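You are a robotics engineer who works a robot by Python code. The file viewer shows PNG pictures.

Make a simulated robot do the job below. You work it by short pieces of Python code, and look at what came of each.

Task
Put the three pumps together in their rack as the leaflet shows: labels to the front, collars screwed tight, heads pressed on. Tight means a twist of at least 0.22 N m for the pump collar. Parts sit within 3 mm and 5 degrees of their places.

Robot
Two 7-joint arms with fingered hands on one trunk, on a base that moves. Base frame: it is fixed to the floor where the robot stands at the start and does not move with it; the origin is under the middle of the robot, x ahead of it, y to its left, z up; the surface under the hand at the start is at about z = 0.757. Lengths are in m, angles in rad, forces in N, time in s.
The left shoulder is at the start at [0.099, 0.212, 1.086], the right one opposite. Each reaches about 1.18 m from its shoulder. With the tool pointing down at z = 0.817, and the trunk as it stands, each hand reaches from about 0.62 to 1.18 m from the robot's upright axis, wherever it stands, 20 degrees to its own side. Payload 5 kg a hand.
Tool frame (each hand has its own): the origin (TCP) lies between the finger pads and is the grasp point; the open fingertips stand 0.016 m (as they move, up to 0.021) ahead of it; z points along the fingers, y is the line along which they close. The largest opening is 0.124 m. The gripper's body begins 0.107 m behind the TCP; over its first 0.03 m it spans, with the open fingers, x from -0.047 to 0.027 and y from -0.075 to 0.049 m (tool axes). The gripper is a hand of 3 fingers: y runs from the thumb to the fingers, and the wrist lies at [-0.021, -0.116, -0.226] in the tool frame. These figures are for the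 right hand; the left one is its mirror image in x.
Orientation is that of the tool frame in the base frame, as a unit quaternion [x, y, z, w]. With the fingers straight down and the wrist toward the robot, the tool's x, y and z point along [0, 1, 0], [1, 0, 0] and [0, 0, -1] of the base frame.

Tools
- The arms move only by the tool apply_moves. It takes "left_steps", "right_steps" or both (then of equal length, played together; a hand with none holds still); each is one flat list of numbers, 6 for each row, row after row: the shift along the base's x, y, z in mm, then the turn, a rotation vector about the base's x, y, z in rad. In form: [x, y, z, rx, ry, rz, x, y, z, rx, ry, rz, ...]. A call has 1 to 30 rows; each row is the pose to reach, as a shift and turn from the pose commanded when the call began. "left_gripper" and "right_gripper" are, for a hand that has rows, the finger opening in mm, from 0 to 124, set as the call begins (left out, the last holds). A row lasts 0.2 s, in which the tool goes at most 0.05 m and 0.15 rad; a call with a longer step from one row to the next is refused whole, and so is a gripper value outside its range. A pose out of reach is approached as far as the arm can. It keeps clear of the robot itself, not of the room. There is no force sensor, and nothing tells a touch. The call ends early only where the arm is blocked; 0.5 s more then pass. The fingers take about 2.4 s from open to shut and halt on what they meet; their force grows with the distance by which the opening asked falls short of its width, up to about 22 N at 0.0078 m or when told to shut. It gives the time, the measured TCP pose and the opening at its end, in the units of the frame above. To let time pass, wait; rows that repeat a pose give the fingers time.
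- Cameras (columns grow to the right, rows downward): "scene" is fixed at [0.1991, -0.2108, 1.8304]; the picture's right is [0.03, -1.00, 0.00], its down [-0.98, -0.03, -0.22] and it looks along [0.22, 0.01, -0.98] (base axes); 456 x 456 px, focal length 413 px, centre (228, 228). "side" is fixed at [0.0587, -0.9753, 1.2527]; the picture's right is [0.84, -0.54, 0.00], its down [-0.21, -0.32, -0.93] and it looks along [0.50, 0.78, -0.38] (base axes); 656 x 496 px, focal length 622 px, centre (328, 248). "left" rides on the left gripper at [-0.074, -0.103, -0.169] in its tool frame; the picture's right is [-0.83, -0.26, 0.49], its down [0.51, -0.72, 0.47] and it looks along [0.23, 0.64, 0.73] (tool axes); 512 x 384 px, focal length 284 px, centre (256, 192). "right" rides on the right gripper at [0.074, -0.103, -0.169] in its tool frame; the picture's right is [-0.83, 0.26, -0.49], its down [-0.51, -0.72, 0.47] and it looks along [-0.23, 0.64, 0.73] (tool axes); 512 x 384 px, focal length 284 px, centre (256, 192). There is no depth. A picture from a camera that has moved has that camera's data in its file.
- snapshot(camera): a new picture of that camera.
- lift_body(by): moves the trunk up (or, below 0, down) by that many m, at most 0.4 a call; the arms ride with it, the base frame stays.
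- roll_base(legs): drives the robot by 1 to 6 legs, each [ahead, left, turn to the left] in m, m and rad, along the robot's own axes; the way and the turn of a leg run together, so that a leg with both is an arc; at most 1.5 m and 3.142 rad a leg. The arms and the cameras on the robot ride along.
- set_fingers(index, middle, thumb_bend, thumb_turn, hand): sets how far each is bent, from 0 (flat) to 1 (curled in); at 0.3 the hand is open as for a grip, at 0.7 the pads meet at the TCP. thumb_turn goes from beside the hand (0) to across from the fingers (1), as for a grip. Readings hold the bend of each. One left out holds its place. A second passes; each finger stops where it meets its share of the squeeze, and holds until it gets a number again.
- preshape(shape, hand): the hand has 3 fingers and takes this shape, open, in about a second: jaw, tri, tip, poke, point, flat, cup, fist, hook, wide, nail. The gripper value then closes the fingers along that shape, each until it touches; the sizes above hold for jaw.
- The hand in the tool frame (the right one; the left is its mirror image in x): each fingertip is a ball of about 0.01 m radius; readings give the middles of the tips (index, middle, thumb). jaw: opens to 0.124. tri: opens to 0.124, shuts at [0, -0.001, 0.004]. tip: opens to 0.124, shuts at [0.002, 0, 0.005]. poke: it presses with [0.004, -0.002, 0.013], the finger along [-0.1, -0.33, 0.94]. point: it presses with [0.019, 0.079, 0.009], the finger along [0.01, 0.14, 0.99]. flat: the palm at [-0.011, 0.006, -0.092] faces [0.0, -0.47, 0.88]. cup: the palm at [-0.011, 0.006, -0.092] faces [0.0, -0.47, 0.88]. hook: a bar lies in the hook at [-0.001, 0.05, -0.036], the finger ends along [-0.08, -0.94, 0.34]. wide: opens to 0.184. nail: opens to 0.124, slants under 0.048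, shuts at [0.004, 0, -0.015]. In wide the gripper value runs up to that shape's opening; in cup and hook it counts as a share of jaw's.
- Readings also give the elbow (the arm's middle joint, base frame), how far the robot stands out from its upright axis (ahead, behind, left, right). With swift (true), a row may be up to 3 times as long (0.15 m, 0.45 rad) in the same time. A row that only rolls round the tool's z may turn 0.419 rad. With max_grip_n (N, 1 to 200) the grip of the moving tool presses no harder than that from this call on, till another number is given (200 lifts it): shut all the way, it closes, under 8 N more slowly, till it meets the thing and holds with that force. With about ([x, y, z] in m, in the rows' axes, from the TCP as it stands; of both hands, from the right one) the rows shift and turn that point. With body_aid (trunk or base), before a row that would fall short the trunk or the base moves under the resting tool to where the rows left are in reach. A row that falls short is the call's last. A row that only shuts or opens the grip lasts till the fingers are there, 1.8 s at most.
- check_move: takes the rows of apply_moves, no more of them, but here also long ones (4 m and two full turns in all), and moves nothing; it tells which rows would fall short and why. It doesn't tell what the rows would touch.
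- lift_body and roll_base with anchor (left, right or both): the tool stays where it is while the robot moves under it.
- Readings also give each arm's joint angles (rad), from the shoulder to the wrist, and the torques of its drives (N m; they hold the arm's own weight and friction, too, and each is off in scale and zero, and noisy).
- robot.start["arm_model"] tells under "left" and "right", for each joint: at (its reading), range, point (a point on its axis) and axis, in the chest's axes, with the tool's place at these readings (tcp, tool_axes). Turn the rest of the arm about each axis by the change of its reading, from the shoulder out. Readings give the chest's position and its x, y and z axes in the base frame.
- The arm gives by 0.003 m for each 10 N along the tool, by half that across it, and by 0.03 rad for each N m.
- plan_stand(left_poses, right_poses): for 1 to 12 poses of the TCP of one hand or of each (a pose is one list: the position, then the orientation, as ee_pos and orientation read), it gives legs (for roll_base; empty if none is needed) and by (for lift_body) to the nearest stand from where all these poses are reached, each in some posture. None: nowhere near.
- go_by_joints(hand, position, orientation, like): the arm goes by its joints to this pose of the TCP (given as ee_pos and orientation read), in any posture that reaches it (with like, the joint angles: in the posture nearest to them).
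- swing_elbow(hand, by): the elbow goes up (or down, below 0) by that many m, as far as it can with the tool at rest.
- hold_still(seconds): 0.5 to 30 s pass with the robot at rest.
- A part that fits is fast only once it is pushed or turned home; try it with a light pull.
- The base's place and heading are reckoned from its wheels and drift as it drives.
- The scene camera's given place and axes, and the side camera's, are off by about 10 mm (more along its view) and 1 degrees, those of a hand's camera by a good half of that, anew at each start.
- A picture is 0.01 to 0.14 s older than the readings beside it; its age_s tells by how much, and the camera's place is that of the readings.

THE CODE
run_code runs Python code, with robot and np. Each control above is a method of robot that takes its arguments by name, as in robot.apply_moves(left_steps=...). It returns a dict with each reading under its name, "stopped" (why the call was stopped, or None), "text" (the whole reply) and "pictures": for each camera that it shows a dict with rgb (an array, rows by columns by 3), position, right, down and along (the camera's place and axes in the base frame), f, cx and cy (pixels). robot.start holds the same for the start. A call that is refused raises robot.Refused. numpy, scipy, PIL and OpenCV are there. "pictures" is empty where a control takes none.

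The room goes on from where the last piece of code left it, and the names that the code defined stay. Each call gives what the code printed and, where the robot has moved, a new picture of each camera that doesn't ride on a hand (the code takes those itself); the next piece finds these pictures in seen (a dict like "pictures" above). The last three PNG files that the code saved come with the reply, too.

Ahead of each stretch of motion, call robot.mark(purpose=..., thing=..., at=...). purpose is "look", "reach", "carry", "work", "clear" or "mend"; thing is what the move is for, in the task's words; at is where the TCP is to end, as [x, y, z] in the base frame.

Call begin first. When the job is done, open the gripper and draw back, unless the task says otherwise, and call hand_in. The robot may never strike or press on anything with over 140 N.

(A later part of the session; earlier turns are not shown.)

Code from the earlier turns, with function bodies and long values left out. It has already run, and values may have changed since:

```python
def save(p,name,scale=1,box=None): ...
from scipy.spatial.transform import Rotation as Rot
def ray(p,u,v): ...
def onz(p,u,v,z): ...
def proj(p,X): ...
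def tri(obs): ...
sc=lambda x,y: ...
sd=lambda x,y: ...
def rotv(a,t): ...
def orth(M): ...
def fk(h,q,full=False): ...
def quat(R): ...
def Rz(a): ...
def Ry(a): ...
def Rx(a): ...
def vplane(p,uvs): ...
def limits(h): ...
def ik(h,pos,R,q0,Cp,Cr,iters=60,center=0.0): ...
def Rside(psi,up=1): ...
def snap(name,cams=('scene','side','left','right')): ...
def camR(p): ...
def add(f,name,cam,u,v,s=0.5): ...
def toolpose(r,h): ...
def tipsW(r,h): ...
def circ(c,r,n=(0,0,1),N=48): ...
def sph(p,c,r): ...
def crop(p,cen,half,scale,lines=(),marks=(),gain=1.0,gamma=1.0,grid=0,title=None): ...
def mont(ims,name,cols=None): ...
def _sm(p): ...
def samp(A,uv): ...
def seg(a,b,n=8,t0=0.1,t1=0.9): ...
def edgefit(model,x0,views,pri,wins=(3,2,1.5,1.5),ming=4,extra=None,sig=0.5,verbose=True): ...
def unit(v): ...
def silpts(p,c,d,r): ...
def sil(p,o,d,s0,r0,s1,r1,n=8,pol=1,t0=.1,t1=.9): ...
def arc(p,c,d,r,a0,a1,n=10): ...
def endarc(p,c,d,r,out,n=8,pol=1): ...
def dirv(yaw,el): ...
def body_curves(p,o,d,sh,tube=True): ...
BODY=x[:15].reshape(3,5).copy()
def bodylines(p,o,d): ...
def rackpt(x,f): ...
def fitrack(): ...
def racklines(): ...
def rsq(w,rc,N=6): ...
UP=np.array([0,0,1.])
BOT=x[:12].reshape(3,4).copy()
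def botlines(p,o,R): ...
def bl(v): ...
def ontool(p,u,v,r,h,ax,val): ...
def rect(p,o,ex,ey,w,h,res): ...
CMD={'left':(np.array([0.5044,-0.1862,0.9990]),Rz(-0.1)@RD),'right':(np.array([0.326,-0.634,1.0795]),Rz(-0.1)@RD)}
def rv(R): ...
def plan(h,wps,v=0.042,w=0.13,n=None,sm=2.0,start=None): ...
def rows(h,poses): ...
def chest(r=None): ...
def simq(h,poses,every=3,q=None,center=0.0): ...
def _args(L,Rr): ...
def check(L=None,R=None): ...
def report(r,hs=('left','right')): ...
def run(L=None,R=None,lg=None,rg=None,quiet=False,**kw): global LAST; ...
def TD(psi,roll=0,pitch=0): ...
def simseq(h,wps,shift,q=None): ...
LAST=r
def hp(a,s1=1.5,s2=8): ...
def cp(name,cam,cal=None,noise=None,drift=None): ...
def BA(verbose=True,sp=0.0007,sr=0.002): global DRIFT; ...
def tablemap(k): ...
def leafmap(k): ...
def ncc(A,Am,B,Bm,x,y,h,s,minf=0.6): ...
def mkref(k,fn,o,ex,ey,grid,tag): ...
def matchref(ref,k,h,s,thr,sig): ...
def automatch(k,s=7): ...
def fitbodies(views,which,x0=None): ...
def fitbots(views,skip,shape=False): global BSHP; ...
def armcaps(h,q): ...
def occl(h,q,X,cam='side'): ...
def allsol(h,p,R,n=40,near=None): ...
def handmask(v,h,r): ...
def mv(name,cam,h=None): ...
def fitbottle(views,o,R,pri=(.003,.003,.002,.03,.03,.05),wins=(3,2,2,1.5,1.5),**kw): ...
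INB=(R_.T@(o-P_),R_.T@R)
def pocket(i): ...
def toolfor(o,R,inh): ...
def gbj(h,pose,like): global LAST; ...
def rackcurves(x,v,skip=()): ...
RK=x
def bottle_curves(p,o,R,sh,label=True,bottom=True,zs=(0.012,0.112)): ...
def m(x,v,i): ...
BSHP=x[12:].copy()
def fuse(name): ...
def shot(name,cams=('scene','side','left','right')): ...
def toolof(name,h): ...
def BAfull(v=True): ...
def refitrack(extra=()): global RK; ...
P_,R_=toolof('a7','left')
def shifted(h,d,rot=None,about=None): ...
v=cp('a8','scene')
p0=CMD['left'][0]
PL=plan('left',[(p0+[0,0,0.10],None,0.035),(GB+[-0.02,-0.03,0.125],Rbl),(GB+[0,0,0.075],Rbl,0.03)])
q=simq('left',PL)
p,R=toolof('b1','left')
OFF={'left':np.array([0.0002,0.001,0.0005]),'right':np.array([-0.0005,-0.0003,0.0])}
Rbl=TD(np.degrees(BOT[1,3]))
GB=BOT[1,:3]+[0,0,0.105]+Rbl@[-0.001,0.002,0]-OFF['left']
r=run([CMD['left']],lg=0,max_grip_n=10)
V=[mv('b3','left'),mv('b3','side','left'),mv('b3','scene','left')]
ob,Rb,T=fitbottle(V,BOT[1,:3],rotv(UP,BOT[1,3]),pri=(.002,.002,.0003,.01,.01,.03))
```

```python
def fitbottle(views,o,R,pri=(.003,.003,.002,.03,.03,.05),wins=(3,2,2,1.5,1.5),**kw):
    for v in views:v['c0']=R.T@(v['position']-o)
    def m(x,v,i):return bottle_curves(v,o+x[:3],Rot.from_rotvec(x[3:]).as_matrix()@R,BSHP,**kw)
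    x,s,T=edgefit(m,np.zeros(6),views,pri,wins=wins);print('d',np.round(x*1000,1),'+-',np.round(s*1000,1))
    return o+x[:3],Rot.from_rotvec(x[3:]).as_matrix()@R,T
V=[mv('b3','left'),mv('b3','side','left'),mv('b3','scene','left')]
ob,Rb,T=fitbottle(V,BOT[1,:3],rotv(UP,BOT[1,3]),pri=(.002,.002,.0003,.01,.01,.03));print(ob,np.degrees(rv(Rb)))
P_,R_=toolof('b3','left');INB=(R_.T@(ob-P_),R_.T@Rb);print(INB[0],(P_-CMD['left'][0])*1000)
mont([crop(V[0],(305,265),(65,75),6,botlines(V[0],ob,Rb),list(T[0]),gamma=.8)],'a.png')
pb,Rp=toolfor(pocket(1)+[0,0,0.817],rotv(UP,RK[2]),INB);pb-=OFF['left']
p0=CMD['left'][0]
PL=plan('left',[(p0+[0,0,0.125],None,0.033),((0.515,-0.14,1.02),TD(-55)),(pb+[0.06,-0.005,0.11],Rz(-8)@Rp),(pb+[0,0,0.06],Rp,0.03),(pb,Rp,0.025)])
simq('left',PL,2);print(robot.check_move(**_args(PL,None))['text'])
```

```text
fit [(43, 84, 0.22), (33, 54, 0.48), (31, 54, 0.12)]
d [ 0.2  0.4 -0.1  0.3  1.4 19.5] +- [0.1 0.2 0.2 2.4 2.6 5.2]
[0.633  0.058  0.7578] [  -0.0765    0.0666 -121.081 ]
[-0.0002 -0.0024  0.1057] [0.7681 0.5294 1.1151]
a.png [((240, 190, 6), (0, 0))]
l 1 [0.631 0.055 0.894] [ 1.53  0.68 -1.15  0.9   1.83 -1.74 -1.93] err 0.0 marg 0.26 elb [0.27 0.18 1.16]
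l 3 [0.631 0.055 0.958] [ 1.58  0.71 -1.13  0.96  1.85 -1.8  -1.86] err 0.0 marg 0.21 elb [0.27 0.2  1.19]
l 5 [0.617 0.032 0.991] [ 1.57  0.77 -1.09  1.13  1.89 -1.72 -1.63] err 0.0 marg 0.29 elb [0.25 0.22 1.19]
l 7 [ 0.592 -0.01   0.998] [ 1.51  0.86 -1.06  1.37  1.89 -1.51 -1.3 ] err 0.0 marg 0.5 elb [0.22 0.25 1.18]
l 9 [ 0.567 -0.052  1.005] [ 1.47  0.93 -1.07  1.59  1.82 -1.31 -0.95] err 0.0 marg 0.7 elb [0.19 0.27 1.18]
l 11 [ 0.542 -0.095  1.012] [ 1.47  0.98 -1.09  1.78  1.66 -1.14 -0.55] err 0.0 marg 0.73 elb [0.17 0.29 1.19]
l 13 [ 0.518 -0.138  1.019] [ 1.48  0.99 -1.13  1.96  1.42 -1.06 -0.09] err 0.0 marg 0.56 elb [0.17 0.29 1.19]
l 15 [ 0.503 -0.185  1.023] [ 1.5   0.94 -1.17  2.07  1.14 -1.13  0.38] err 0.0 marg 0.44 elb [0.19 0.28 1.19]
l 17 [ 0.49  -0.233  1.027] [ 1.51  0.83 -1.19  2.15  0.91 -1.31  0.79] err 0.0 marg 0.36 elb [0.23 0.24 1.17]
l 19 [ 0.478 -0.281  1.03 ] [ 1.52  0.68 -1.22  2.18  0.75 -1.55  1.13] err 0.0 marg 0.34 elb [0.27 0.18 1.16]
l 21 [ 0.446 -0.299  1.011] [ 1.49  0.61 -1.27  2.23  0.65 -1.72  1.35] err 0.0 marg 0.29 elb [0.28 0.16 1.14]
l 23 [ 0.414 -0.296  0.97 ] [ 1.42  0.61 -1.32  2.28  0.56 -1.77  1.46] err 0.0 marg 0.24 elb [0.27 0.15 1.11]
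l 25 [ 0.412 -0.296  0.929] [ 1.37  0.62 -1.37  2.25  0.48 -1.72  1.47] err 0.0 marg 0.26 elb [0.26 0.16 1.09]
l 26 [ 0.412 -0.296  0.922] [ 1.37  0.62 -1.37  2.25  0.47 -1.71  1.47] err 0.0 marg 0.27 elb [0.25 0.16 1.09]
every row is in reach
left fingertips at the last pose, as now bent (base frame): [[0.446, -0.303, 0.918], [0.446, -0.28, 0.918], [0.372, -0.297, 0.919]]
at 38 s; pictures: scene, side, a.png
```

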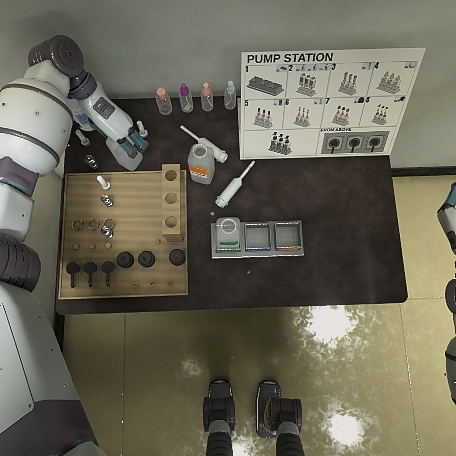

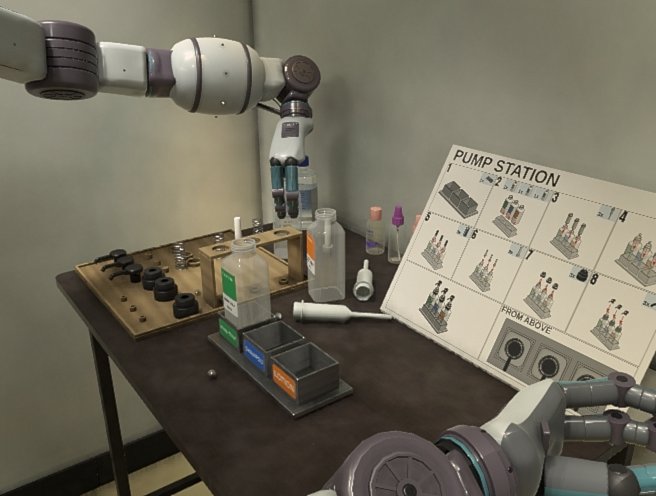

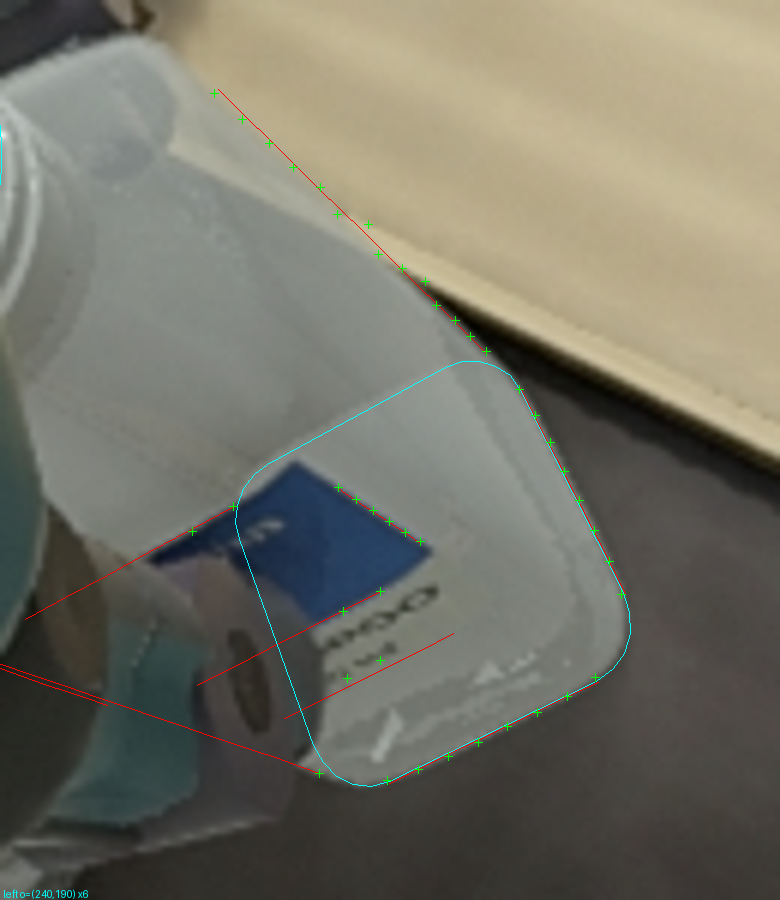

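```python
robot.mark(purpose='carry',thing='blue bottle',at=[0.412,-0.296,0.871])
r=run(PL)
s=shot('b4');automatch(('b4','left'));BAfull(['b4'])
P_,R_=toolof('b4','left');print('tool-cmd',(P_-CMD['left'][0])*1000,rv(R_@CMD['left'][1].T)*1000)
o0,R0=P_+R_@INB[0],R_@INB[1];print('predicted',o0,np.degrees(rv(R0)))
V=[mv('b4','left'),mv('b4','side','left')]
ob,Rb,T=fitbottle(V,o0,R0,pri=(.001,.001,.0005,.01,.01,.02),wins=(2,1.5,1.5));print(ob,np.degrees(rv(Rb)),pocket(1))
mont([crop(V[0],(305,265),(65,75),6,botlines(V[0],ob,Rb)+racklines(),list(T[0]),gamma=.8),crop(V[1],(272,285),(35,65),7,botlines(V[1],ob,Rb)+racklines(),list(T[1]),gamma=.8)],'a.png')
```

```text
left t 43.6 pos [ 0.4129 -0.2967  0.9223] dev mm [ 0.5 -0.4  0.1] mrad [-1.  5. -3.] w 0.0502 q [1.356, 0.616, -1.358, 2.246, 0.473, -1.716, 1.459] elb [0.2492, 0.1579, 1.0858]
   tips [[-0.0075, 0.0333, 0.005], [0.0158, 0.0332, 0.0051], [0.0001, -0.0405, 0.004]] bend [0.55, 0.55, 0.52, 1.0] tq [33.51, 4.5, 14.08, 11.98, -1.65, -0.1, -0.06]
('b4', 'left') table (12, array([ 0.6, -2.6])) leaflet (32, array([ 1.7, -2.4]))
scene [ 3.   8.1 -9.5 10.4  9.3  7.6] +- [1.7 2.2 1.4 1.9 1.5 1.6]
side [ 5.  -0.6 -5.9 -0.4  0.1  7.5] +- [1.7 1.  1.3 1.1 1.6 1.1]
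left [-6.8  1.3  3.  -8.1  1.8 -5.3] +- [0.7 0.7 0.7 1.4 1.3 1.5]
right [ 1.4  1.5  6.2 -4.9  4.6 -4.1] +- [0.6 0.7 0.6 1.3 1.2 1.3]
drift [ 0.6 -2.1 -2.9  1.2 -0.4 -1.   0.9 -2.3 -0.9]
('b4', 'left') 44 med 0.07 max 4.2 L165_125 [-0.4  0.1  0.3 -0.2 -0.4  0.3]
tool-cmd [1.0586 0.4037 0.2402] [-0.7817  4.2379 -3.4581]
predicted [ 0.4104 -0.2957  0.8168] [-0.0384  0.2439  2.7999]
fit [(43, 84, 0.16), (59, 84, 0.14)]
d [-0.3 -0.2  0.5 -9.3 -3.3  3.5] +- [0.2 0.2 0.2 2.3 2.4 3.6]
[ 0.4101 -0.2958  0.8173] [-0.5741  0.0682  2.9965] [ 0.41  -0.295  0.   ]
a.png [((240, 190, 6), (0, 0)), ((237, 220, 7), (780, 0))]
at 44 s; pictures: scene, side, a.png
```

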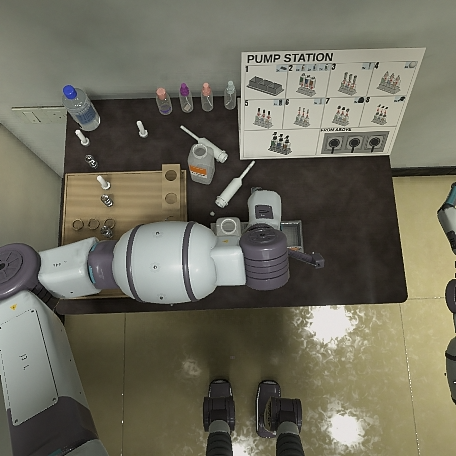

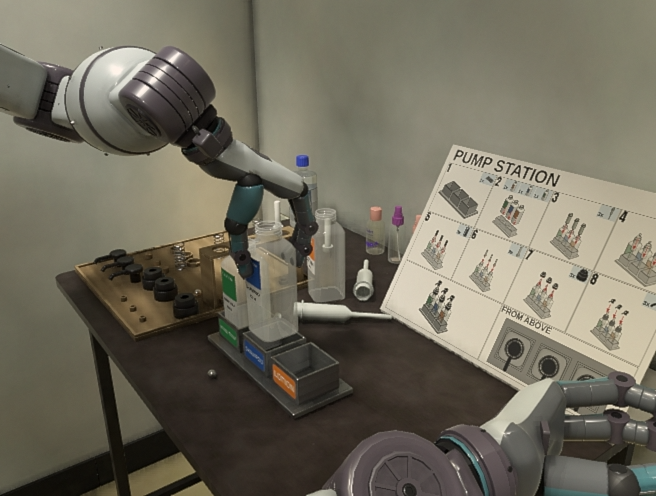

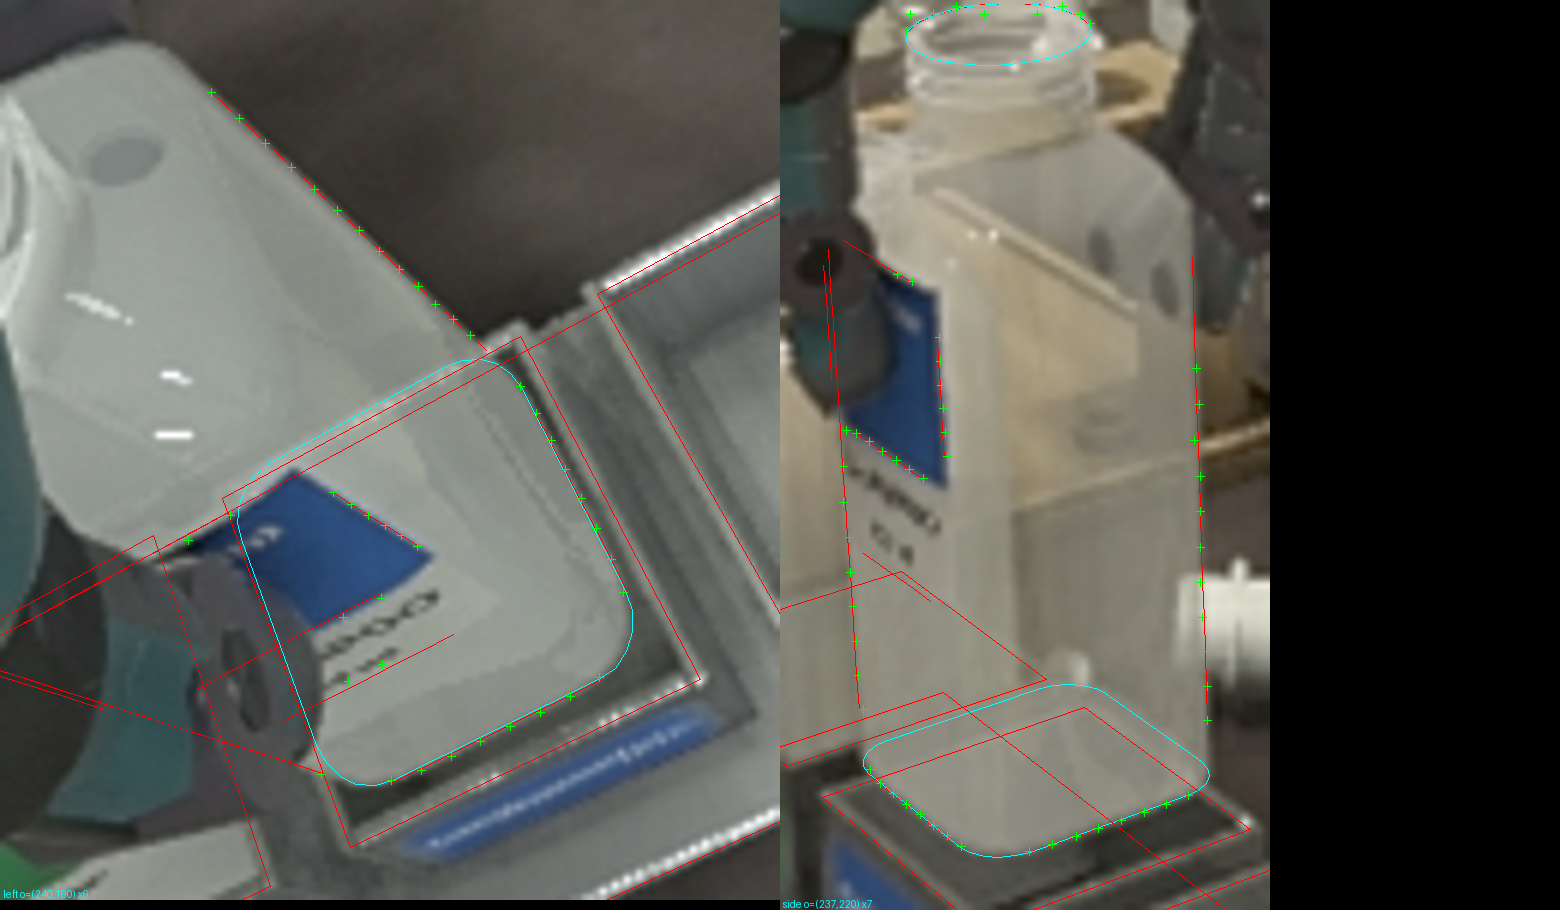

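```python
refitrack()
d=pocket(1)-ob;d[2]=0;print(d)
t1=shifted('left',d+[0,0,-0.005]);t2=(t1[0]+[0,0,-0.012],t1[1]);t3=(t1[0]+[0,0,0.005+0.7662-ob[2]],t1[1])
r=run(plan('left',[(*t1,0.007),(*t2,0.007),(*t3,0.012)],sm=1.3))
s=shot('b5',('left','side'))
mont([crop(cp('b5','left'),(305,265),(65,75),5),crop(cp('b5','side'),(272,305),(35,65),6)],'a.png')
```

```text
fit [(108, 120, 0.18), (44, 120, 0.17), (73, 120, 0.13), (50, 120, 0.32), (63, 80, 0.12), (114, 120, 0.19), (73, 120, 0.13), (28, 120, 0.11)]
[ 0.4104 -0.2947  0.0533  0.078   0.0313  0.8064  0.0466  0.1208  0.7655]
[0.0003 0.0011 0.    ]
left t 45.3 pos [ 0.4124 -0.2944  0.8727] dev mm [-0.3  0.7  1.6] mrad [ 2.  2. -3.] w 0.0502 q [1.307, 0.625, -1.417, 2.197, 0.393, -1.639, 1.475] elb [0.2385, 0.1618, 1.0684]
   tips [[-0.0075, 0.0333, 0.005], [0.0158, 0.0332, 0.0051], [0.0001, -0.0405, 0.004]] bend [0.55, 0.55, 0.52, 1.0] tq [30.55, 5.71, 11.99, 11.94, -1.07, -0.1, -0.11]
a.png [((240, 190, 5), (0, 0)), ((237, 240, 6), (650, 0))]
at 45 s; pictures: scene, side, a.png
```

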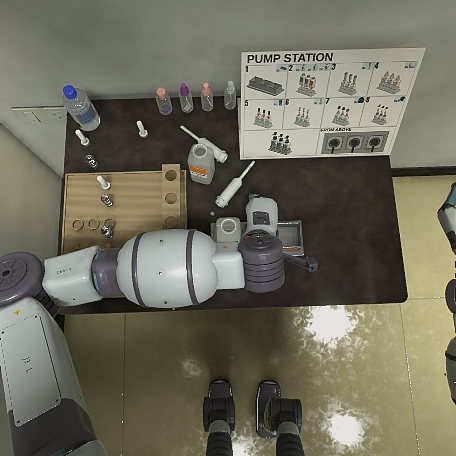

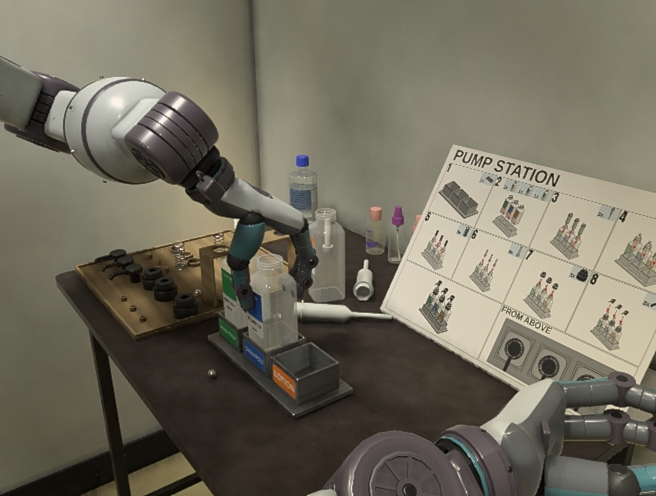

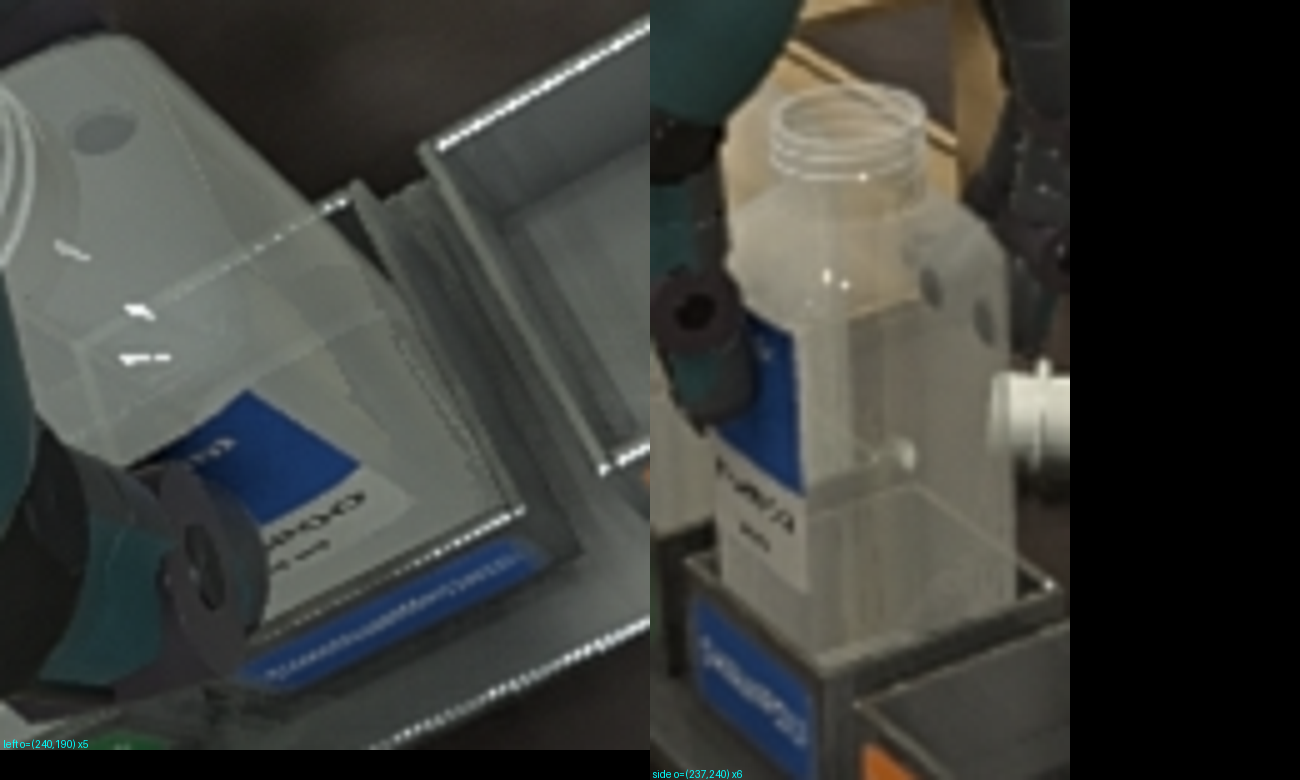

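```python
ob,Rb,T=fitbottle([cp('s0','scene'),cp('s0','side'),mv('s2','left'),mv('a2','left'),mv('a3','right')],BOT[2,:3],rotv(UP,BOT[2,3]),pri=(.003,.003,.0003,0,0,.05));print(ob,np.degrees(rv(Rb)))
BOT[2]=[*ob,rv(Rb)[2]]
robot.mark(purpose='clear',thing='blue bottle',at=[0.412,-0.295,0.97])
r=run([CMD['left']],lg=84,quiet=True)
Ro=TD(np.degrees(BOT[2,3])+0.3);GO=BOT[2,:3]+[0,0,0.105]+Ro@[-0.001,0.002,0]-OFF['left']
p0=CMD['left'][0]
PL=plan('left',[(p0+[0,0,0.10],None,0.035),(GO+[0,0,0.11],Ro),(GO+[0,0,0.04],Ro,0.03),(GO,Ro,0.022)])
robot.mark(purpose='reach',thing='orange bottle',at=[float(x) for x in GO])
r=run(PL)
s=shot('c1',('left','side'))
v=cp('c1','left');mont([crop(v,(256,192),(256,192),2,botlines(v,ob,Rb))],'left.png')
```

```text
fit [(80, 84, 0.18), (81, 84, 0.19), (75, 84, 0.19), (69, 84, 0.15), (43, 84, 0.26)]
d [-0.2  0.4  0.   0.   0.   2.7] +- [0.1 0.1 0.1 0.  0.  2.5]
[ 0.5953 -0.1456  0.7576] [  0.       0.     -14.3491]
left t 50.3 pos [ 0.5959 -0.1467  0.8637] dev mm [-0.9  1.3  1.6] mrad [2. 1. 3.] w 0.085 q [1.347, 0.822, -1.269, 1.808, 0.705, -1.052, 0.827] elb [0.2019, 0.2339, 1.1251]
   tips [[-0.0079, 0.0509, 0.0056], [0.0163, 0.053, 0.0047], [0.0001, -0.0523, 0.0037]] bend [0.43, 0.43, 0.42, 0.99] tq [37.6, 9.99, 17.77, 11.39, -1.16, 0.73, 0.02]
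left.png [((0, 0, 2), (0, 0))]
at 50 s; pictures: scene, side, left.png
```

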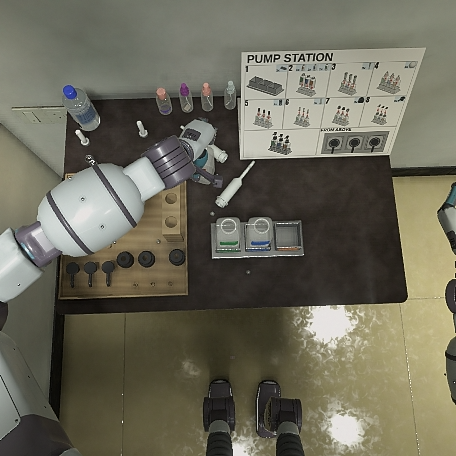

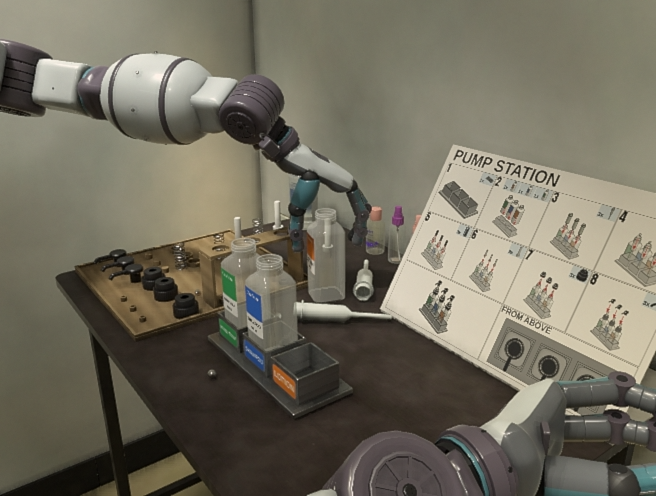

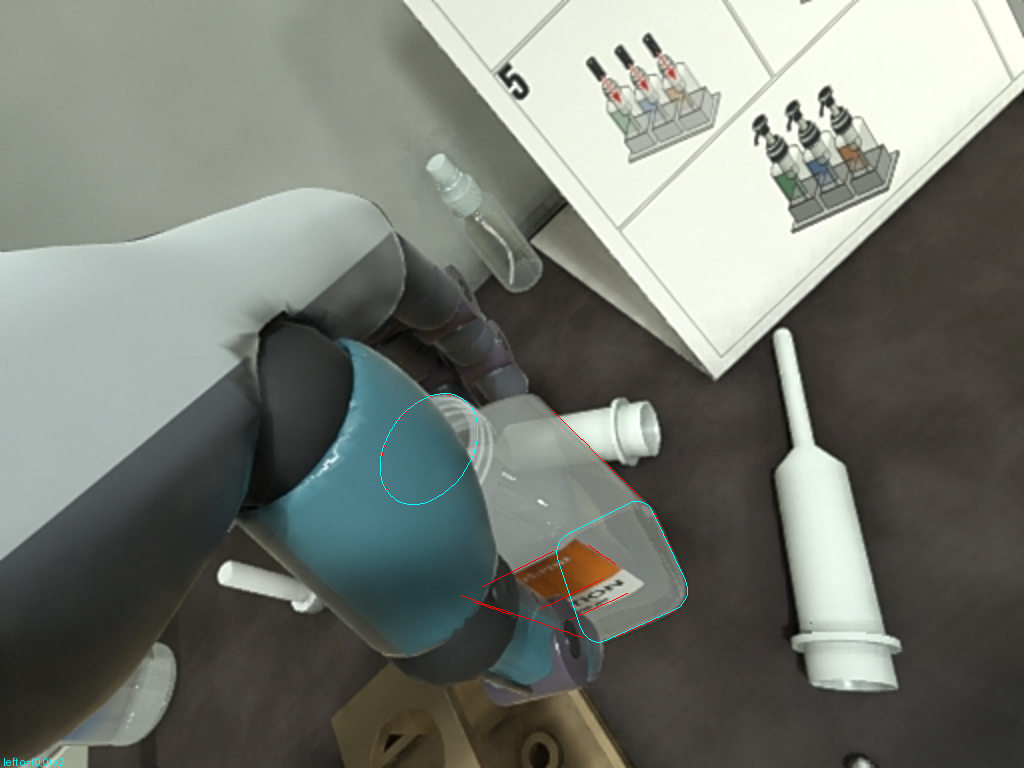

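```python
r=run([CMD['left']],lg=0,max_grip_n=10)
s=shot('c2');automatch(('c2','left'));automatch(('c1','left'));BAfull(['c1','c2'])
V=[mv('c2','left'),mv('c2','side','left')]
ob,Rb,T=fitbottle(V,BOT[2,:3],rotv(UP,BOT[2,3]),pri=(.002,.002,.0003,.01,.01,.03));print(ob,np.degrees(rv(Rb)))
P_,R_=toolof('c2','left');INB=(R_.T@(ob-P_),R_.T@Rb);print(INB[0],(P_-CMD['left'][0])*1000)
assert np.abs(INB[0]-[0,-0.002,0.1055]).max()<0.003
pb,Rp=toolfor(pocket(2)+[0,0,0.817],rotv(UP,RK[2]),INB);pb-=[0.001,0.0004,0.0003]
p0=CMD['left'][0]
PL=plan('left',[(p0+[0,0,0.085],None,0.033),(pb+[0.09,0.0,0.05],Rp),(pb+[0,0,0.035],Rp,0.033),(pb,Rp,0.02)])
simq('left',PL,4)
robot.mark(purpose='carry',thing='orange bottle',at=[0.416,-0.373,0.871])
r=run(PL)
s=shot('c3');automatch(('c3','left'));BAfull(['c3'])
P_,R_=toolof('c3','left');print('tool-cmd',(P_-CMD['left'][0])*1000,rv(R_@CMD['left'][1].T)*1000)
o0,R0=P_+R_@INB[0],R_@INB[1];print('predicted',o0,np.degrees(rv(R0)))
V=[mv('c3','left'),mv('c3','side','left')]
refitrack()
ob,Rb,T=fitbottle(V,o0,R0,pri=(.001,.001,.0005,.01,.01,.02),wins=(2,1.5,1.5));print(ob,np.degrees(rv(Rb)),pocket(2))
mont([crop(V[0],(305,265),(65,75),6,botlines(V[0],ob,Rb)+racklines(),list(T[0]),gamma=.8),crop(V[1],(303,310),(40,70),6,botlines(V[1],ob,Rb)+racklines(),list(T[1]),gamma=.8)],'a.png')
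```

```text
left t 52.4 pos [ 0.596  -0.1468  0.864 ] dev mm [-0.8  1.2  1.9] mrad [ 1. -2.  3.] w 0.0502 q [1.347, 0.822, -1.269, 1.808, 0.705, -1.052, 0.827] elb [0.2006, 0.2354, 1.1215]
   tips [[-0.0079, 0.0314, 0.0052], [0.016, 0.0316, 0.0048], [-0.0007, -0.0418, 0.0025]] bend [0.56, 0.55, 0.54, 1.0] tq [38.02, 9.96, 18.29, 10.7, -1.12, 0.64, -0.05]
('c2', 'left') table (1, array([-1. , -2.3])) leaflet (12, array([ 1., -2.]))
('c1', 'left') table (1, array([-1.1, -2.2])) leaflet (12, array([ 0.9, -2. ]))
scene [ 3.1  8.3 -9.6 10.6  9.1  7.5] +- [1.6 2.1 1.3 1.9 1.5 1.5]
side [ 4.9 -0.5 -5.9 -0.2  0.1  7.5] +- [1.6 1.  1.2 1.1 1.6 1.1]
left [-6.8  1.2  2.9 -8.3  1.8 -5.3] +- [0.6 0.7 0.6 1.4 1.2 1.4]
right [ 1.4  1.5  6.1 -4.8  4.5 -4. ] +- [0.6 0.7 0.6 1.3 1.2 1.3]
drift [ 0.6 -2.1 -2.9  1.2 -0.4 -1.   0.9 -2.2 -0.9]
('c1', 'left') 13 med 0.06 max 0.2 T600_240 [ 0.1 -0.2  0.   0.   0.1 -0.1]
('c2', 'left') 13 med 0.06 max 0.1 T600_240 [-0.  -0.1  0.  -0.1  0.3 -0.1]
fit [(45, 84, 0.2), (62, 84, 0.27)]
d [ -1.9  -1.2   0.4 -10.1   2.7  14.2] +- [0.2 0.2 0.2 2.2 2.2 3.8]
[ 0.5934 -0.1467  0.758 ] [ -0.5965   0.0798 -13.5355]
[-0.0002 -0.0043  0.1049] [0.7043 0.289  0.781 ]
l 3 [ 0.589 -0.168  0.946] [ 1.44  0.82 -1.23  1.9   0.77 -1.2   0.87] err 0.0 marg 0.61 elb [0.22 0.24 1.15]
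l 7 [ 0.53  -0.318  0.966] [ 1.46  0.54 -1.28  1.99  0.59 -1.59  1.26] err 0.0 marg 0.42 elb [0.29 0.12 1.12]
l 11 [ 0.431 -0.374  0.955] [ 1.41  0.42 -1.35  2.13  0.5  -1.83  1.48] err 0.0 marg 0.18 elb [0.3  0.07 1.09]
l 14 [ 0.418 -0.374  0.922] [ 1.37  0.43 -1.39  2.14  0.44 -1.8   1.51] err 0.0 marg 0.21 elb [0.29 0.08 1.07]
left t 55.8 pos [ 0.4171 -0.3745  0.9229] dev mm [-0.7 -0.6  1.3] mrad [-1.  0.  1.] w 0.0499 q [1.382, 0.431, -1.398, 2.14, 0.447, -1.796, 1.52] elb [0.29, 0.0766, 1.0767]
   tips [[-0.0079, 0.0314, 0.0052], [0.016, 0.0316, 0.0048], [-0.0007, -0.0418, 0.0025]] bend [0.56, 0.55, 0.54, 1.0] tq [36.36, 1.69, 14.88, 11.54, -1.58, -0.16, 0.01]
('c3', 'left') table (15, array([ 1. , -2.3])) leaflet (34, array([ 1.9, -2.7]))
scene [ 3.2  8.3 -9.7 10.6  9.1  7.4] +- [1.6 2.1 1.3 1.8 1.4 1.5]
side [ 5.1 -0.6 -6.  -0.3 -0.   7.4] +- [1.6 0.9 1.2 1.1 1.5 1. ]
left [-6.8  1.1  3.  -8.3  1.5 -5.3] +- [0.5 0.6 0.6 1.3 1.1 1.4]
right [ 1.5  1.5  6.2 -4.7  4.6 -4.1] +- [0.6 0.7 0.6 1.3 1.2 1.3]
drift [ 0.6 -2.1 -2.9  1.2 -0.5 -1.   0.9 -2.3 -0.9]
('c3', 'left') 49 med 0.06 max 0.4 T720_440 [ 0.   0.4 -0.  -0.3 -0.9  0.3]
tool-cmd [ 0.4169 -0.1255  0.8386] [-1.1295 -0.1804  1.2319]
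predicted [ 0.414  -0.3733  0.8175] [-0.065  -0.0086  3.1216]
fit [(108, 120, 0.18), (44, 120, 0.17), (73, 120, 0.13), (50, 120, 0.32), (63, 80, 0.11), (114, 120, 0.19), (73, 120, 0.13), (28, 120, 0.11)]
[ 0.4105 -0.2947  0.0534  0.078   0.0313  0.8064  0.0466  0.1208  0.7655]
fit [(43, 84, 0.14), (64, 84, 0.13)]
d [-0.2 -0.3 -0.1 -2.6  0.  -0.2] +- [0.2 0.2 0.2 2.2 2.  3.6]
[ 0.4138 -0.3735  0.8175] [-0.2144 -0.0029  3.1083] [ 0.4146 -0.3726  0.    ]
a.png [((240, 190, 6), (0, 0)), ((263, 240, 6), (780, 0))]
at 56 s; pictures: scene, side, a.png
```

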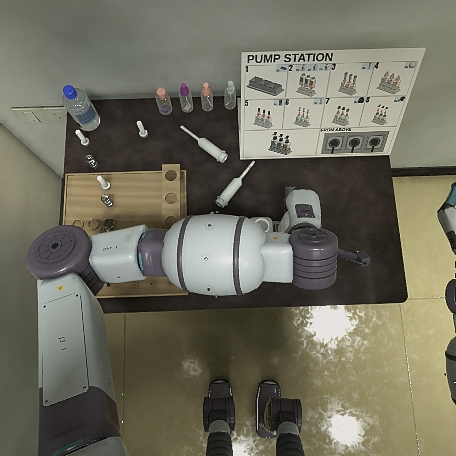

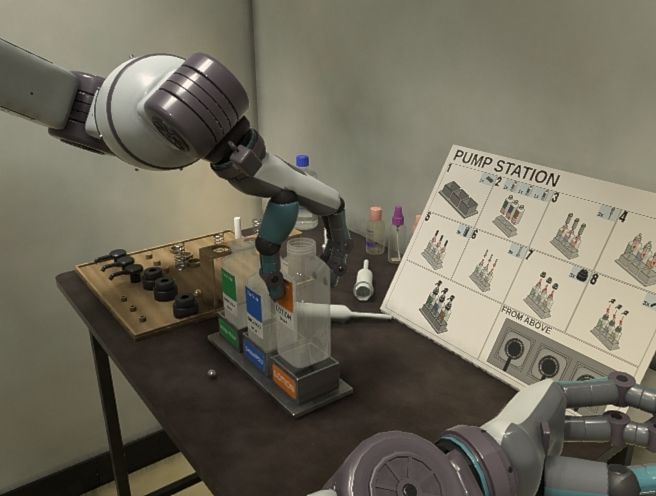

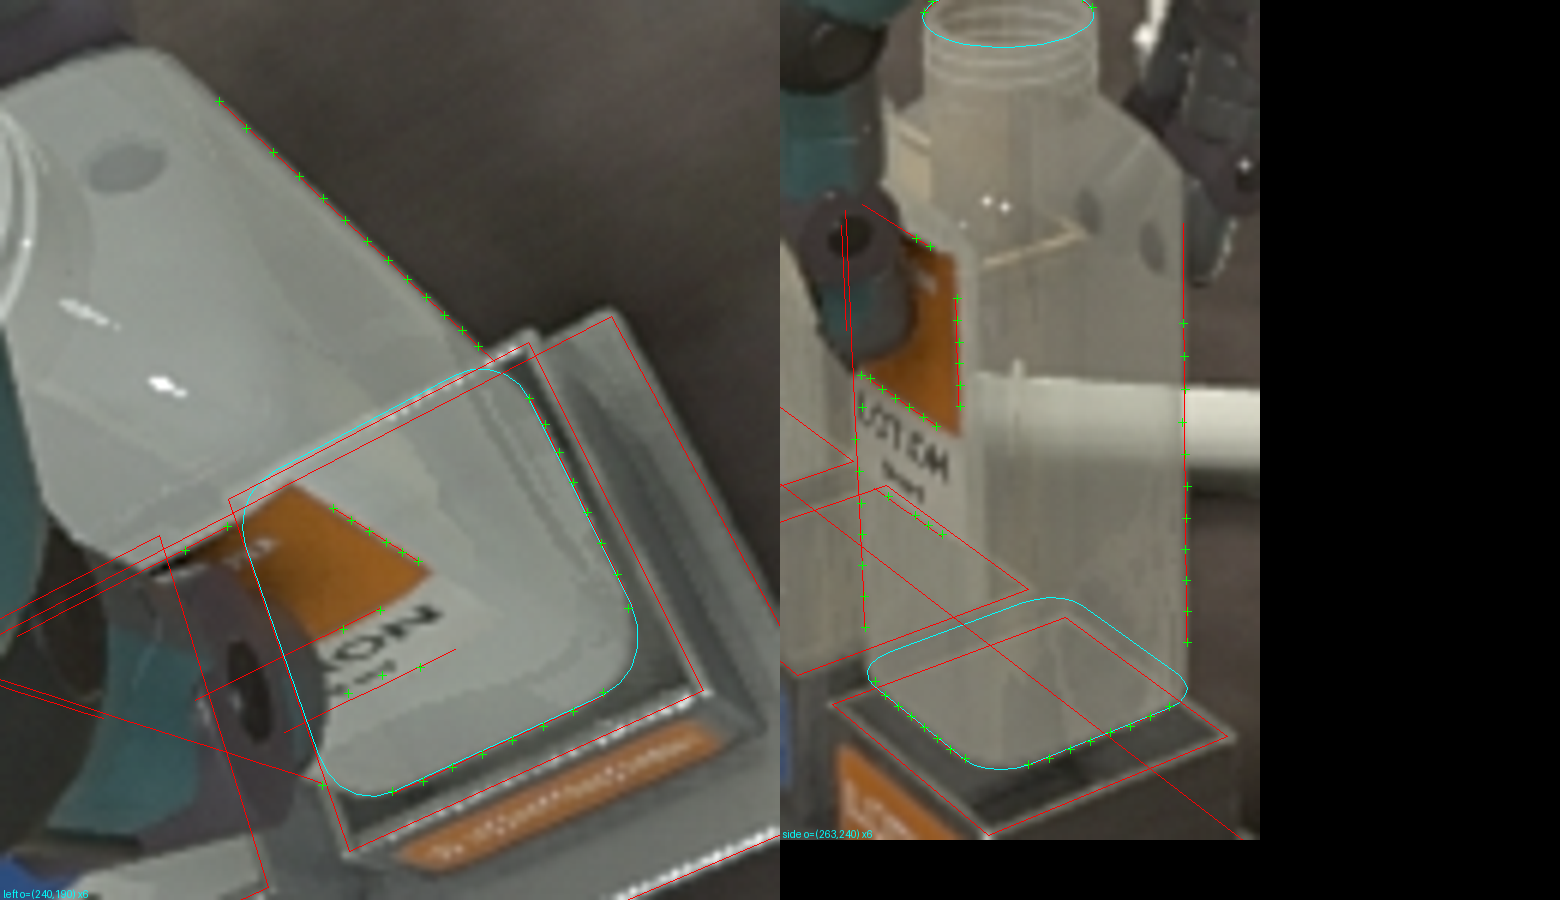

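```python
d=np.array([0.001,0.0006,0])
t1=shifted('left',d+[0,0,-0.005]);t2=(t1[0]+[0,0,-0.012],t1[1]);t3=(t1[0]+[0,0,0.005+0.7666-ob[2]],t1[1])
r=run(plan('left',[(*t1,0.007),(*t2,0.007),(*t3,0.012)],sm=1.3))
s=shot('c4',('left','side'))
v=mv('c4','left');P_,R_=toolof('c4','left');ob,Rb,T=fitbottle([v,mv('c4','side','left')],P_+R_@INB[0],R_@INB[1],bottom=False,zs=(0.045,0.11),pri=(.001,.001,.002,.01,.01,.02));print(ob)
if abs(ob[2]-0.7662)<0.002:
    robot.mark(purpose='clear',thing='orange bottle',at=[0.418,-0.373,0.97])
    r=run([CMD['left']],lg=80,quiet=True)
def simw(h,wps,q=None,start=None,label='',v=0.042):
    C,Cr_=chest();q=np.array(LAST[h+'_joint angles']) if q is None else q;cur=start or CMD[h]
    for wp in wps:
        ps=plan(h,[wp],start=cur,sm=0.01,v=0.025,w=0.08);cur=ps[-1];ey=-9;mm=9;em=0;m6=9;lowz=9;dq=0
        for p,R in ps:
            qn,e,m_,el=ik(h,p,R,q,C,Cr_,12);dq+=np.abs(qn-q).max();q=qn;ey=max(ey,el[1]);mm=min(mm,m_);em=max(em,e);m6=min(m6,abs(q[5]))
        print(label,h[0],np.round(wp[0],2),np.round(q,2),'err',round(em,3),'marg',round(mm,2),'min|q6|',round(m6,2),'elb',np.round(el,2),'max y',round(ey,2),'dq',round(dq,1))
    return q,cur
NK=[pocket(i) for i in range(3)]
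g1=BODY[0,:3]+dirv(*BODY[0,3:])*0.028;g2=BODY[1,:3]+dirv(*BODY[1,3:])*0.028;ps1=np.degrees(BODY[0,3])-90;ps2=np.degrees(BODY[1,3])-90;print(g1,ps1,g2,ps2)
hi=lambda i,z=1.05:NK[i]+[0,0,z]
for phi in(-15,0):
    print('right body3->blue',phi);q,c=simw('right',[(hi(1),Rside(phi,-1)),(hi(1,0.95),Rside(phi,-1))])
print('then body1');simw('right',[(g1+[-0.05,0,0.2],TD(ps1)),(g1,TD(ps1)),(g1+[0,0,0.15],TD(ps1)),(hi(2),Rside(0,-1))],q,c)
print('then body2');simw('right',[(g2+[0,0,0.2],TD(ps2+180,8)),(g2,TD(ps2+180,8)),(g2+[0,0,0.15],TD(ps2+180,8)),(hi(2),Rside(70,1))],q,c)
for phi in(-20,-40,-60):
    print('left body1->green',phi);simw('left',[(g1+[0,0,0.2],TD(ps1)),(g1,TD(ps1)),(g1+[0,0,0.15],TD(ps1)),(hi(0),Rside(phi,-1)),(hi(0,0.95),Rside(phi,-1))])
for phi in(-130,-160):
    print('left body2->green',phi);simw('left',[(g2+[0,0,0.2],TD(ps2)),(g2,TD(ps2)),(g2+[0,0,0.15],TD(ps2)),(hi(0),Rside(phi,-1)),(hi(0,0.95),Rside(phi,-1))])
```

```text
left t 57.6 pos [ 0.419  -0.3718  0.8726] dev mm [0.2 1.5 1.9] mrad [-1. -2.  1.] w 0.0499 q [1.333, 0.442, -1.447, 2.093, 0.375, -1.723, 1.529] elb [0.2736, 0.0801, 1.0556]
   tips [[-0.0079, 0.0314, 0.0052], [0.016, 0.0316, 0.0048], [-0.0007, -0.0418, 0.0025]] bend [0.56, 0.55, 0.54, 1.0] tq [32.84, 1.53, 13.04, 11.36, -1.33, -0.24, -0.14]
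fit [(28, 68, 0.12), (44, 68, 0.16)]
d [ 0.5  0.3  1.3  1.  -3.3 -2.8] +- [0.4 0.4 0.3 4.6 4.6 4. ]
[ 0.4159 -0.3712  0.7682]
[ 0.6579 -0.1714  0.7736] -38.26224714431017 [ 0.5353 -0.2169  0.7727] -125.8374231588608
right body3->blue -15
 r [ 0.41 -0.29  1.05] [ 0.33  0.31 -0.7   2.44 -0.49 -0.78 -0.98] err 0.0 marg 0.07 min|q6| 0.27 elb [-0.08 -0.64  0.84] max y -0.64 dq 0.9
 r [ 0.41 -0.29  0.95] [ 0.18  0.29 -0.64  2.27 -0.65 -0.51 -0.86] err 0.0 marg 0.11 min|q6| 0.51 elb [-0.16 -0.63  0.84] max y -0.63 dq 0.3
right body3->blue 0
 r [ 0.41 -0.29  1.05] [ 0.47  0.59 -0.74  2.45 -0.22 -0.62 -0.88] err 0.0 marg 0.06 min|q6| 0.26 elb [-0.03 -0.76  0.9 ] max y -0.76 dq 0.9
 r [ 0.41 -0.29  0.95] [ 0.3   0.55 -0.7   2.28 -0.37 -0.37 -0.85] err 0.0 marg 0.09 min|q6| 0.37 elb [-0.1  -0.74  0.88] max y -0.74 dq 0.3
then body1
 r [ 0.61 -0.17  0.97] [ 0.98 -0.4  -0.43  1.48 -0.69 -1.87  0.91] err 0.003 marg 0.0 min|q6| 0.4 elb [ 0.18 -0.31  0.97] max y -0.31 dq 2.6
 r [ 0.66 -0.17  0.77] [ 0.94 -0.36 -0.4   1.1  -0.65 -1.5   1.14] err 0.0 marg 0.0 min|q6| 1.5 elb [ 0.17 -0.33  0.95] max y -0.31 dq 0.4
 r [ 0.66 -0.17  0.92] [ 1.02 -0.39 -0.38  1.29 -0.65 -1.73  0.99] err 0.0 marg 0.01 min|q6| 1.53 elb [ 0.2  -0.32  0.98] max y -0.32 dq 0.2
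 r [ 0.41 -0.37  1.05] [ 0.91  1.04 -1.19  2.47 -0.67 -0.67 -0.05] err 0.0 marg 0.03 min|q6| 0.67 elb [ 0.05 -0.91  1.08] max y -0.33 dq 1.6
then body2
 r [ 0.54 -0.22  0.97] [ 0.96 -0.11 -0.37  1.75  0.4  -1.87 -0.35] err 0.0 marg 0.14 min|q6| 0.47 elb [ 0.2  -0.45  0.93] max y -0.45 dq 1.6
 r [ 0.54 -0.22  0.77] [ 0.77 -0.05 -0.41  1.56  0.36 -1.51 -0.47] err 0.0 marg 0.17 min|q6| 1.51 elb [ 0.12 -0.47  0.88] max y -0.45 dq 0.4
 r [ 0.54 -0.22  0.92] [ 0.9  -0.09 -0.38  1.72  0.38 -1.78 -0.38] err 0.0 marg 0.22 min|q6| 1.55 elb [ 0.17 -0.46  0.91] max y -0.46 dq 0.3
 r [ 0.41 -0.37  1.05] [ 0.23 -0.4   0.32  2.33  0.99 -1.19  0.51] err 0.0 marg 0.0 min|q6| 1.19 elb [-0.12 -0.34  0.86] max y -0.34 dq 1.1
left body1->green -20
 l [ 0.66 -0.17  0.97] [ 1.61  0.77 -1.34  1.62  1.23 -0.96  0.19] err 0.0 marg 0.35 min|q6| 0.96 elb [0.25 0.22 1.2 ] max y 0.22 dq 1.3
 l [ 0.66 -0.17  0.77] [ 1.41  0.68 -1.41  1.42  1.11 -0.7   0.13] err 0.0 marg 0.9 min|q6| 0.7 elb [0.25 0.18 1.11] max y 0.22 dq 0.3
 l [ 0.66 -0.17  0.92] [ 1.56  0.76 -1.36  1.59  1.19 -0.89  0.19] err 0.0 marg 0.92 min|q6| 0.73 elb [0.25 0.21 1.18] max y 0.21 dq 0.2
 l [ 0.41 -0.22  1.05] [ 0.08  0.09 -0.51  2.39 -1.16 -0.91  2.45] err 0.0 marg 0.12 min|q6| 0.66 elb [-0.2  -0.06  0.84] max y 0.29 dq 2.7
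 l [ 0.41 -0.22  0.95] [ 0.01  0.12 -0.48  2.21 -1.36 -0.81  2.76] err 0.0 marg 0.16 min|q6| 0.81 elb [-0.23 -0.05  0.85] max y -0.05 dq 0.3
left body1->green -40
 l [ 0.66 -0.17  0.97] [ 1.61  0.77 -1.34  1.62  1.23 -0.96  0.19] err 0.0 marg 0.35 min|q6| 0.96 elb [0.25 0.22 1.2 ] max y 0.22 dq 1.3
 l [ 0.66 -0.17  0.77] [ 1.41  0.68 -1.41  1.42  1.11 -0.7   0.13] err 0.0 marg 0.9 min|q6| 0.7 elb [0.25 0.18 1.11] max y 0.22 dq 0.3
 l [ 0.66 -0.17  0.92] [ 1.56  0.76 -1.36  1.59  1.19 -0.89  0.19] err 0.0 marg 0.92 min|q6| 0.73 elb [0.25 0.21 1.18] max y 0.21 dq 0.2
 l [ 0.41 -0.22  1.05] [ 0.03  0.18 -0.3   2.44 -0.53 -0.59  2.1 ] err 0.0 marg 0.07 min|q6| 0.56 elb [-0.22 -0.01  0.85] max y 0.3 dq 2.3
 l [ 0.41 -0.22  0.95] [-0.07  0.07 -0.22  2.25 -0.66 -0.3   2.18] err 0.0 marg 0.1 min|q6| 0.3 elb [-0.27 -0.06  0.86] max y -0.02 dq 0.3
left body1->green -60
 l [ 0.66 -0.17  0.97] [ 1.61  0.77 -1.34  1.62  1.23 -0.96  0.19] err 0.0 marg 0.35 min|q6| 0.96 elb [0.25 0.22 1.2 ] max y 0.22 dq 1.3
 l [ 0.66 -0.17  0.77] [ 1.41  0.68 -1.41  1.42  1.11 -0.7   0.13] err 0.0 marg 0.9 min|q6| 0.7 elb [0.25 0.18 1.11] max y 0.22 dq 0.3
 l [ 0.66 -0.17  0.92] [ 1.56  0.76 -1.36  1.59  1.19 -0.89  0.19] err 0.0 marg 0.92 min|q6| 0.73 elb [0.25 0.21 1.18] max y 0.21 dq 0.2
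 l [ 0.41 -0.22  1.05] [ 0.1   0.47 -0.22  2.4   0.1  -0.44  1.86] err 0.0 marg 0.11 min|q6| 0.4 elb [-0.17  0.12  0.88] max y 0.31 dq 2.1
 l [ 0.41 -0.22  0.95] [ 0.03  0.43 -0.24  2.22  0.05 -0.2   1.83] err 0.0 marg 0.15 min|q6| 0.2 elb [-0.21  0.1   0.88] max y 0.12 dq 0.2
left body2->green -130
 l [ 0.54 -0.22  0.97] [ 1.69  0.64 -1.42  1.48  2.01 -1.44 -1.41] err 0.0 marg 0.35 min|q6| 0.85 elb [0.3  0.17 1.21] max y 0.22 dq 2.9
 l [ 0.54 -0.22  0.77] [ 1.48  0.55 -1.49  1.28  1.92 -1.29 -1.63] err 0.0 marg 0.59 min|q6| 1.29 elb [0.29 0.13 1.12] max y 0.16 dq 0.2
 l [ 0.54 -0.22  0.92] [ 1.64  0.63 -1.44  1.45  1.98 -1.39 -1.46] err 0.0 marg 0.61 min|q6| 1.3 elb [0.29 0.16 1.19] max y 0.16 dq 0.2
 l [ 0.41 -0.22  1.05] [ 1.19  1.01 -1.2   1.78  2.86 -0.9  -0.23] err 0.001 marg 0.0 min|q6| 0.9 elb [0.12 0.3  1.12] max y 0.3 dq 1.3
 l [ 0.41 -0.22  0.95] [ 1.09  0.92 -1.22  1.63  2.85 -0.96 -0.38] err 0.0 marg 0.0 min|q6| 0.91 elb [0.12 0.27 1.08] max y 0.29 dq 0.2
left body2->green -160
 l [ 0.54 -0.22  0.97] [ 1.69  0.64 -1.42  1.48  2.01 -1.44 -1.41] err 0.0 marg 0.35 min|q6| 0.85 elb [0.3  0.17 1.21] max y 0.22 dq 2.9
 l [ 0.54 -0.22  0.77] [ 1.48  0.55 -1.49  1.28  1.92 -1.29 -1.63] err 0.0 marg 0.59 min|q6| 1.29 elb [0.29 0.13 1.12] max y 0.16 dq 0.2
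 l [ 0.54 -0.22  0.92] [ 1.64  0.63 -1.44  1.45  1.98 -1.39 -1.46] err 0.0 marg 0.61 min|q6| 1.3 elb [0.29 0.16 1.19] max y 0.16 dq 0.2
 l [ 0.41 -0.22  1.05] [ 1.47  0.78 -1.45  1.46  2.86 -1.44 -0.24] err 0.001 marg 0.0 min|q6| 1.43 elb [0.23 0.22 1.14] max y 0.22 dq 1.2
 l [ 0.41 -0.22  0.95] [ 1.37  0.7  -1.48  1.3   2.82 -1.5  -0.37] err 0.0 marg 0.01 min|q6| 1.45 elb [0.24 0.19 1.1 ] max y 0.21 dq 0.2
at 59 s; pictures: scene, side
```

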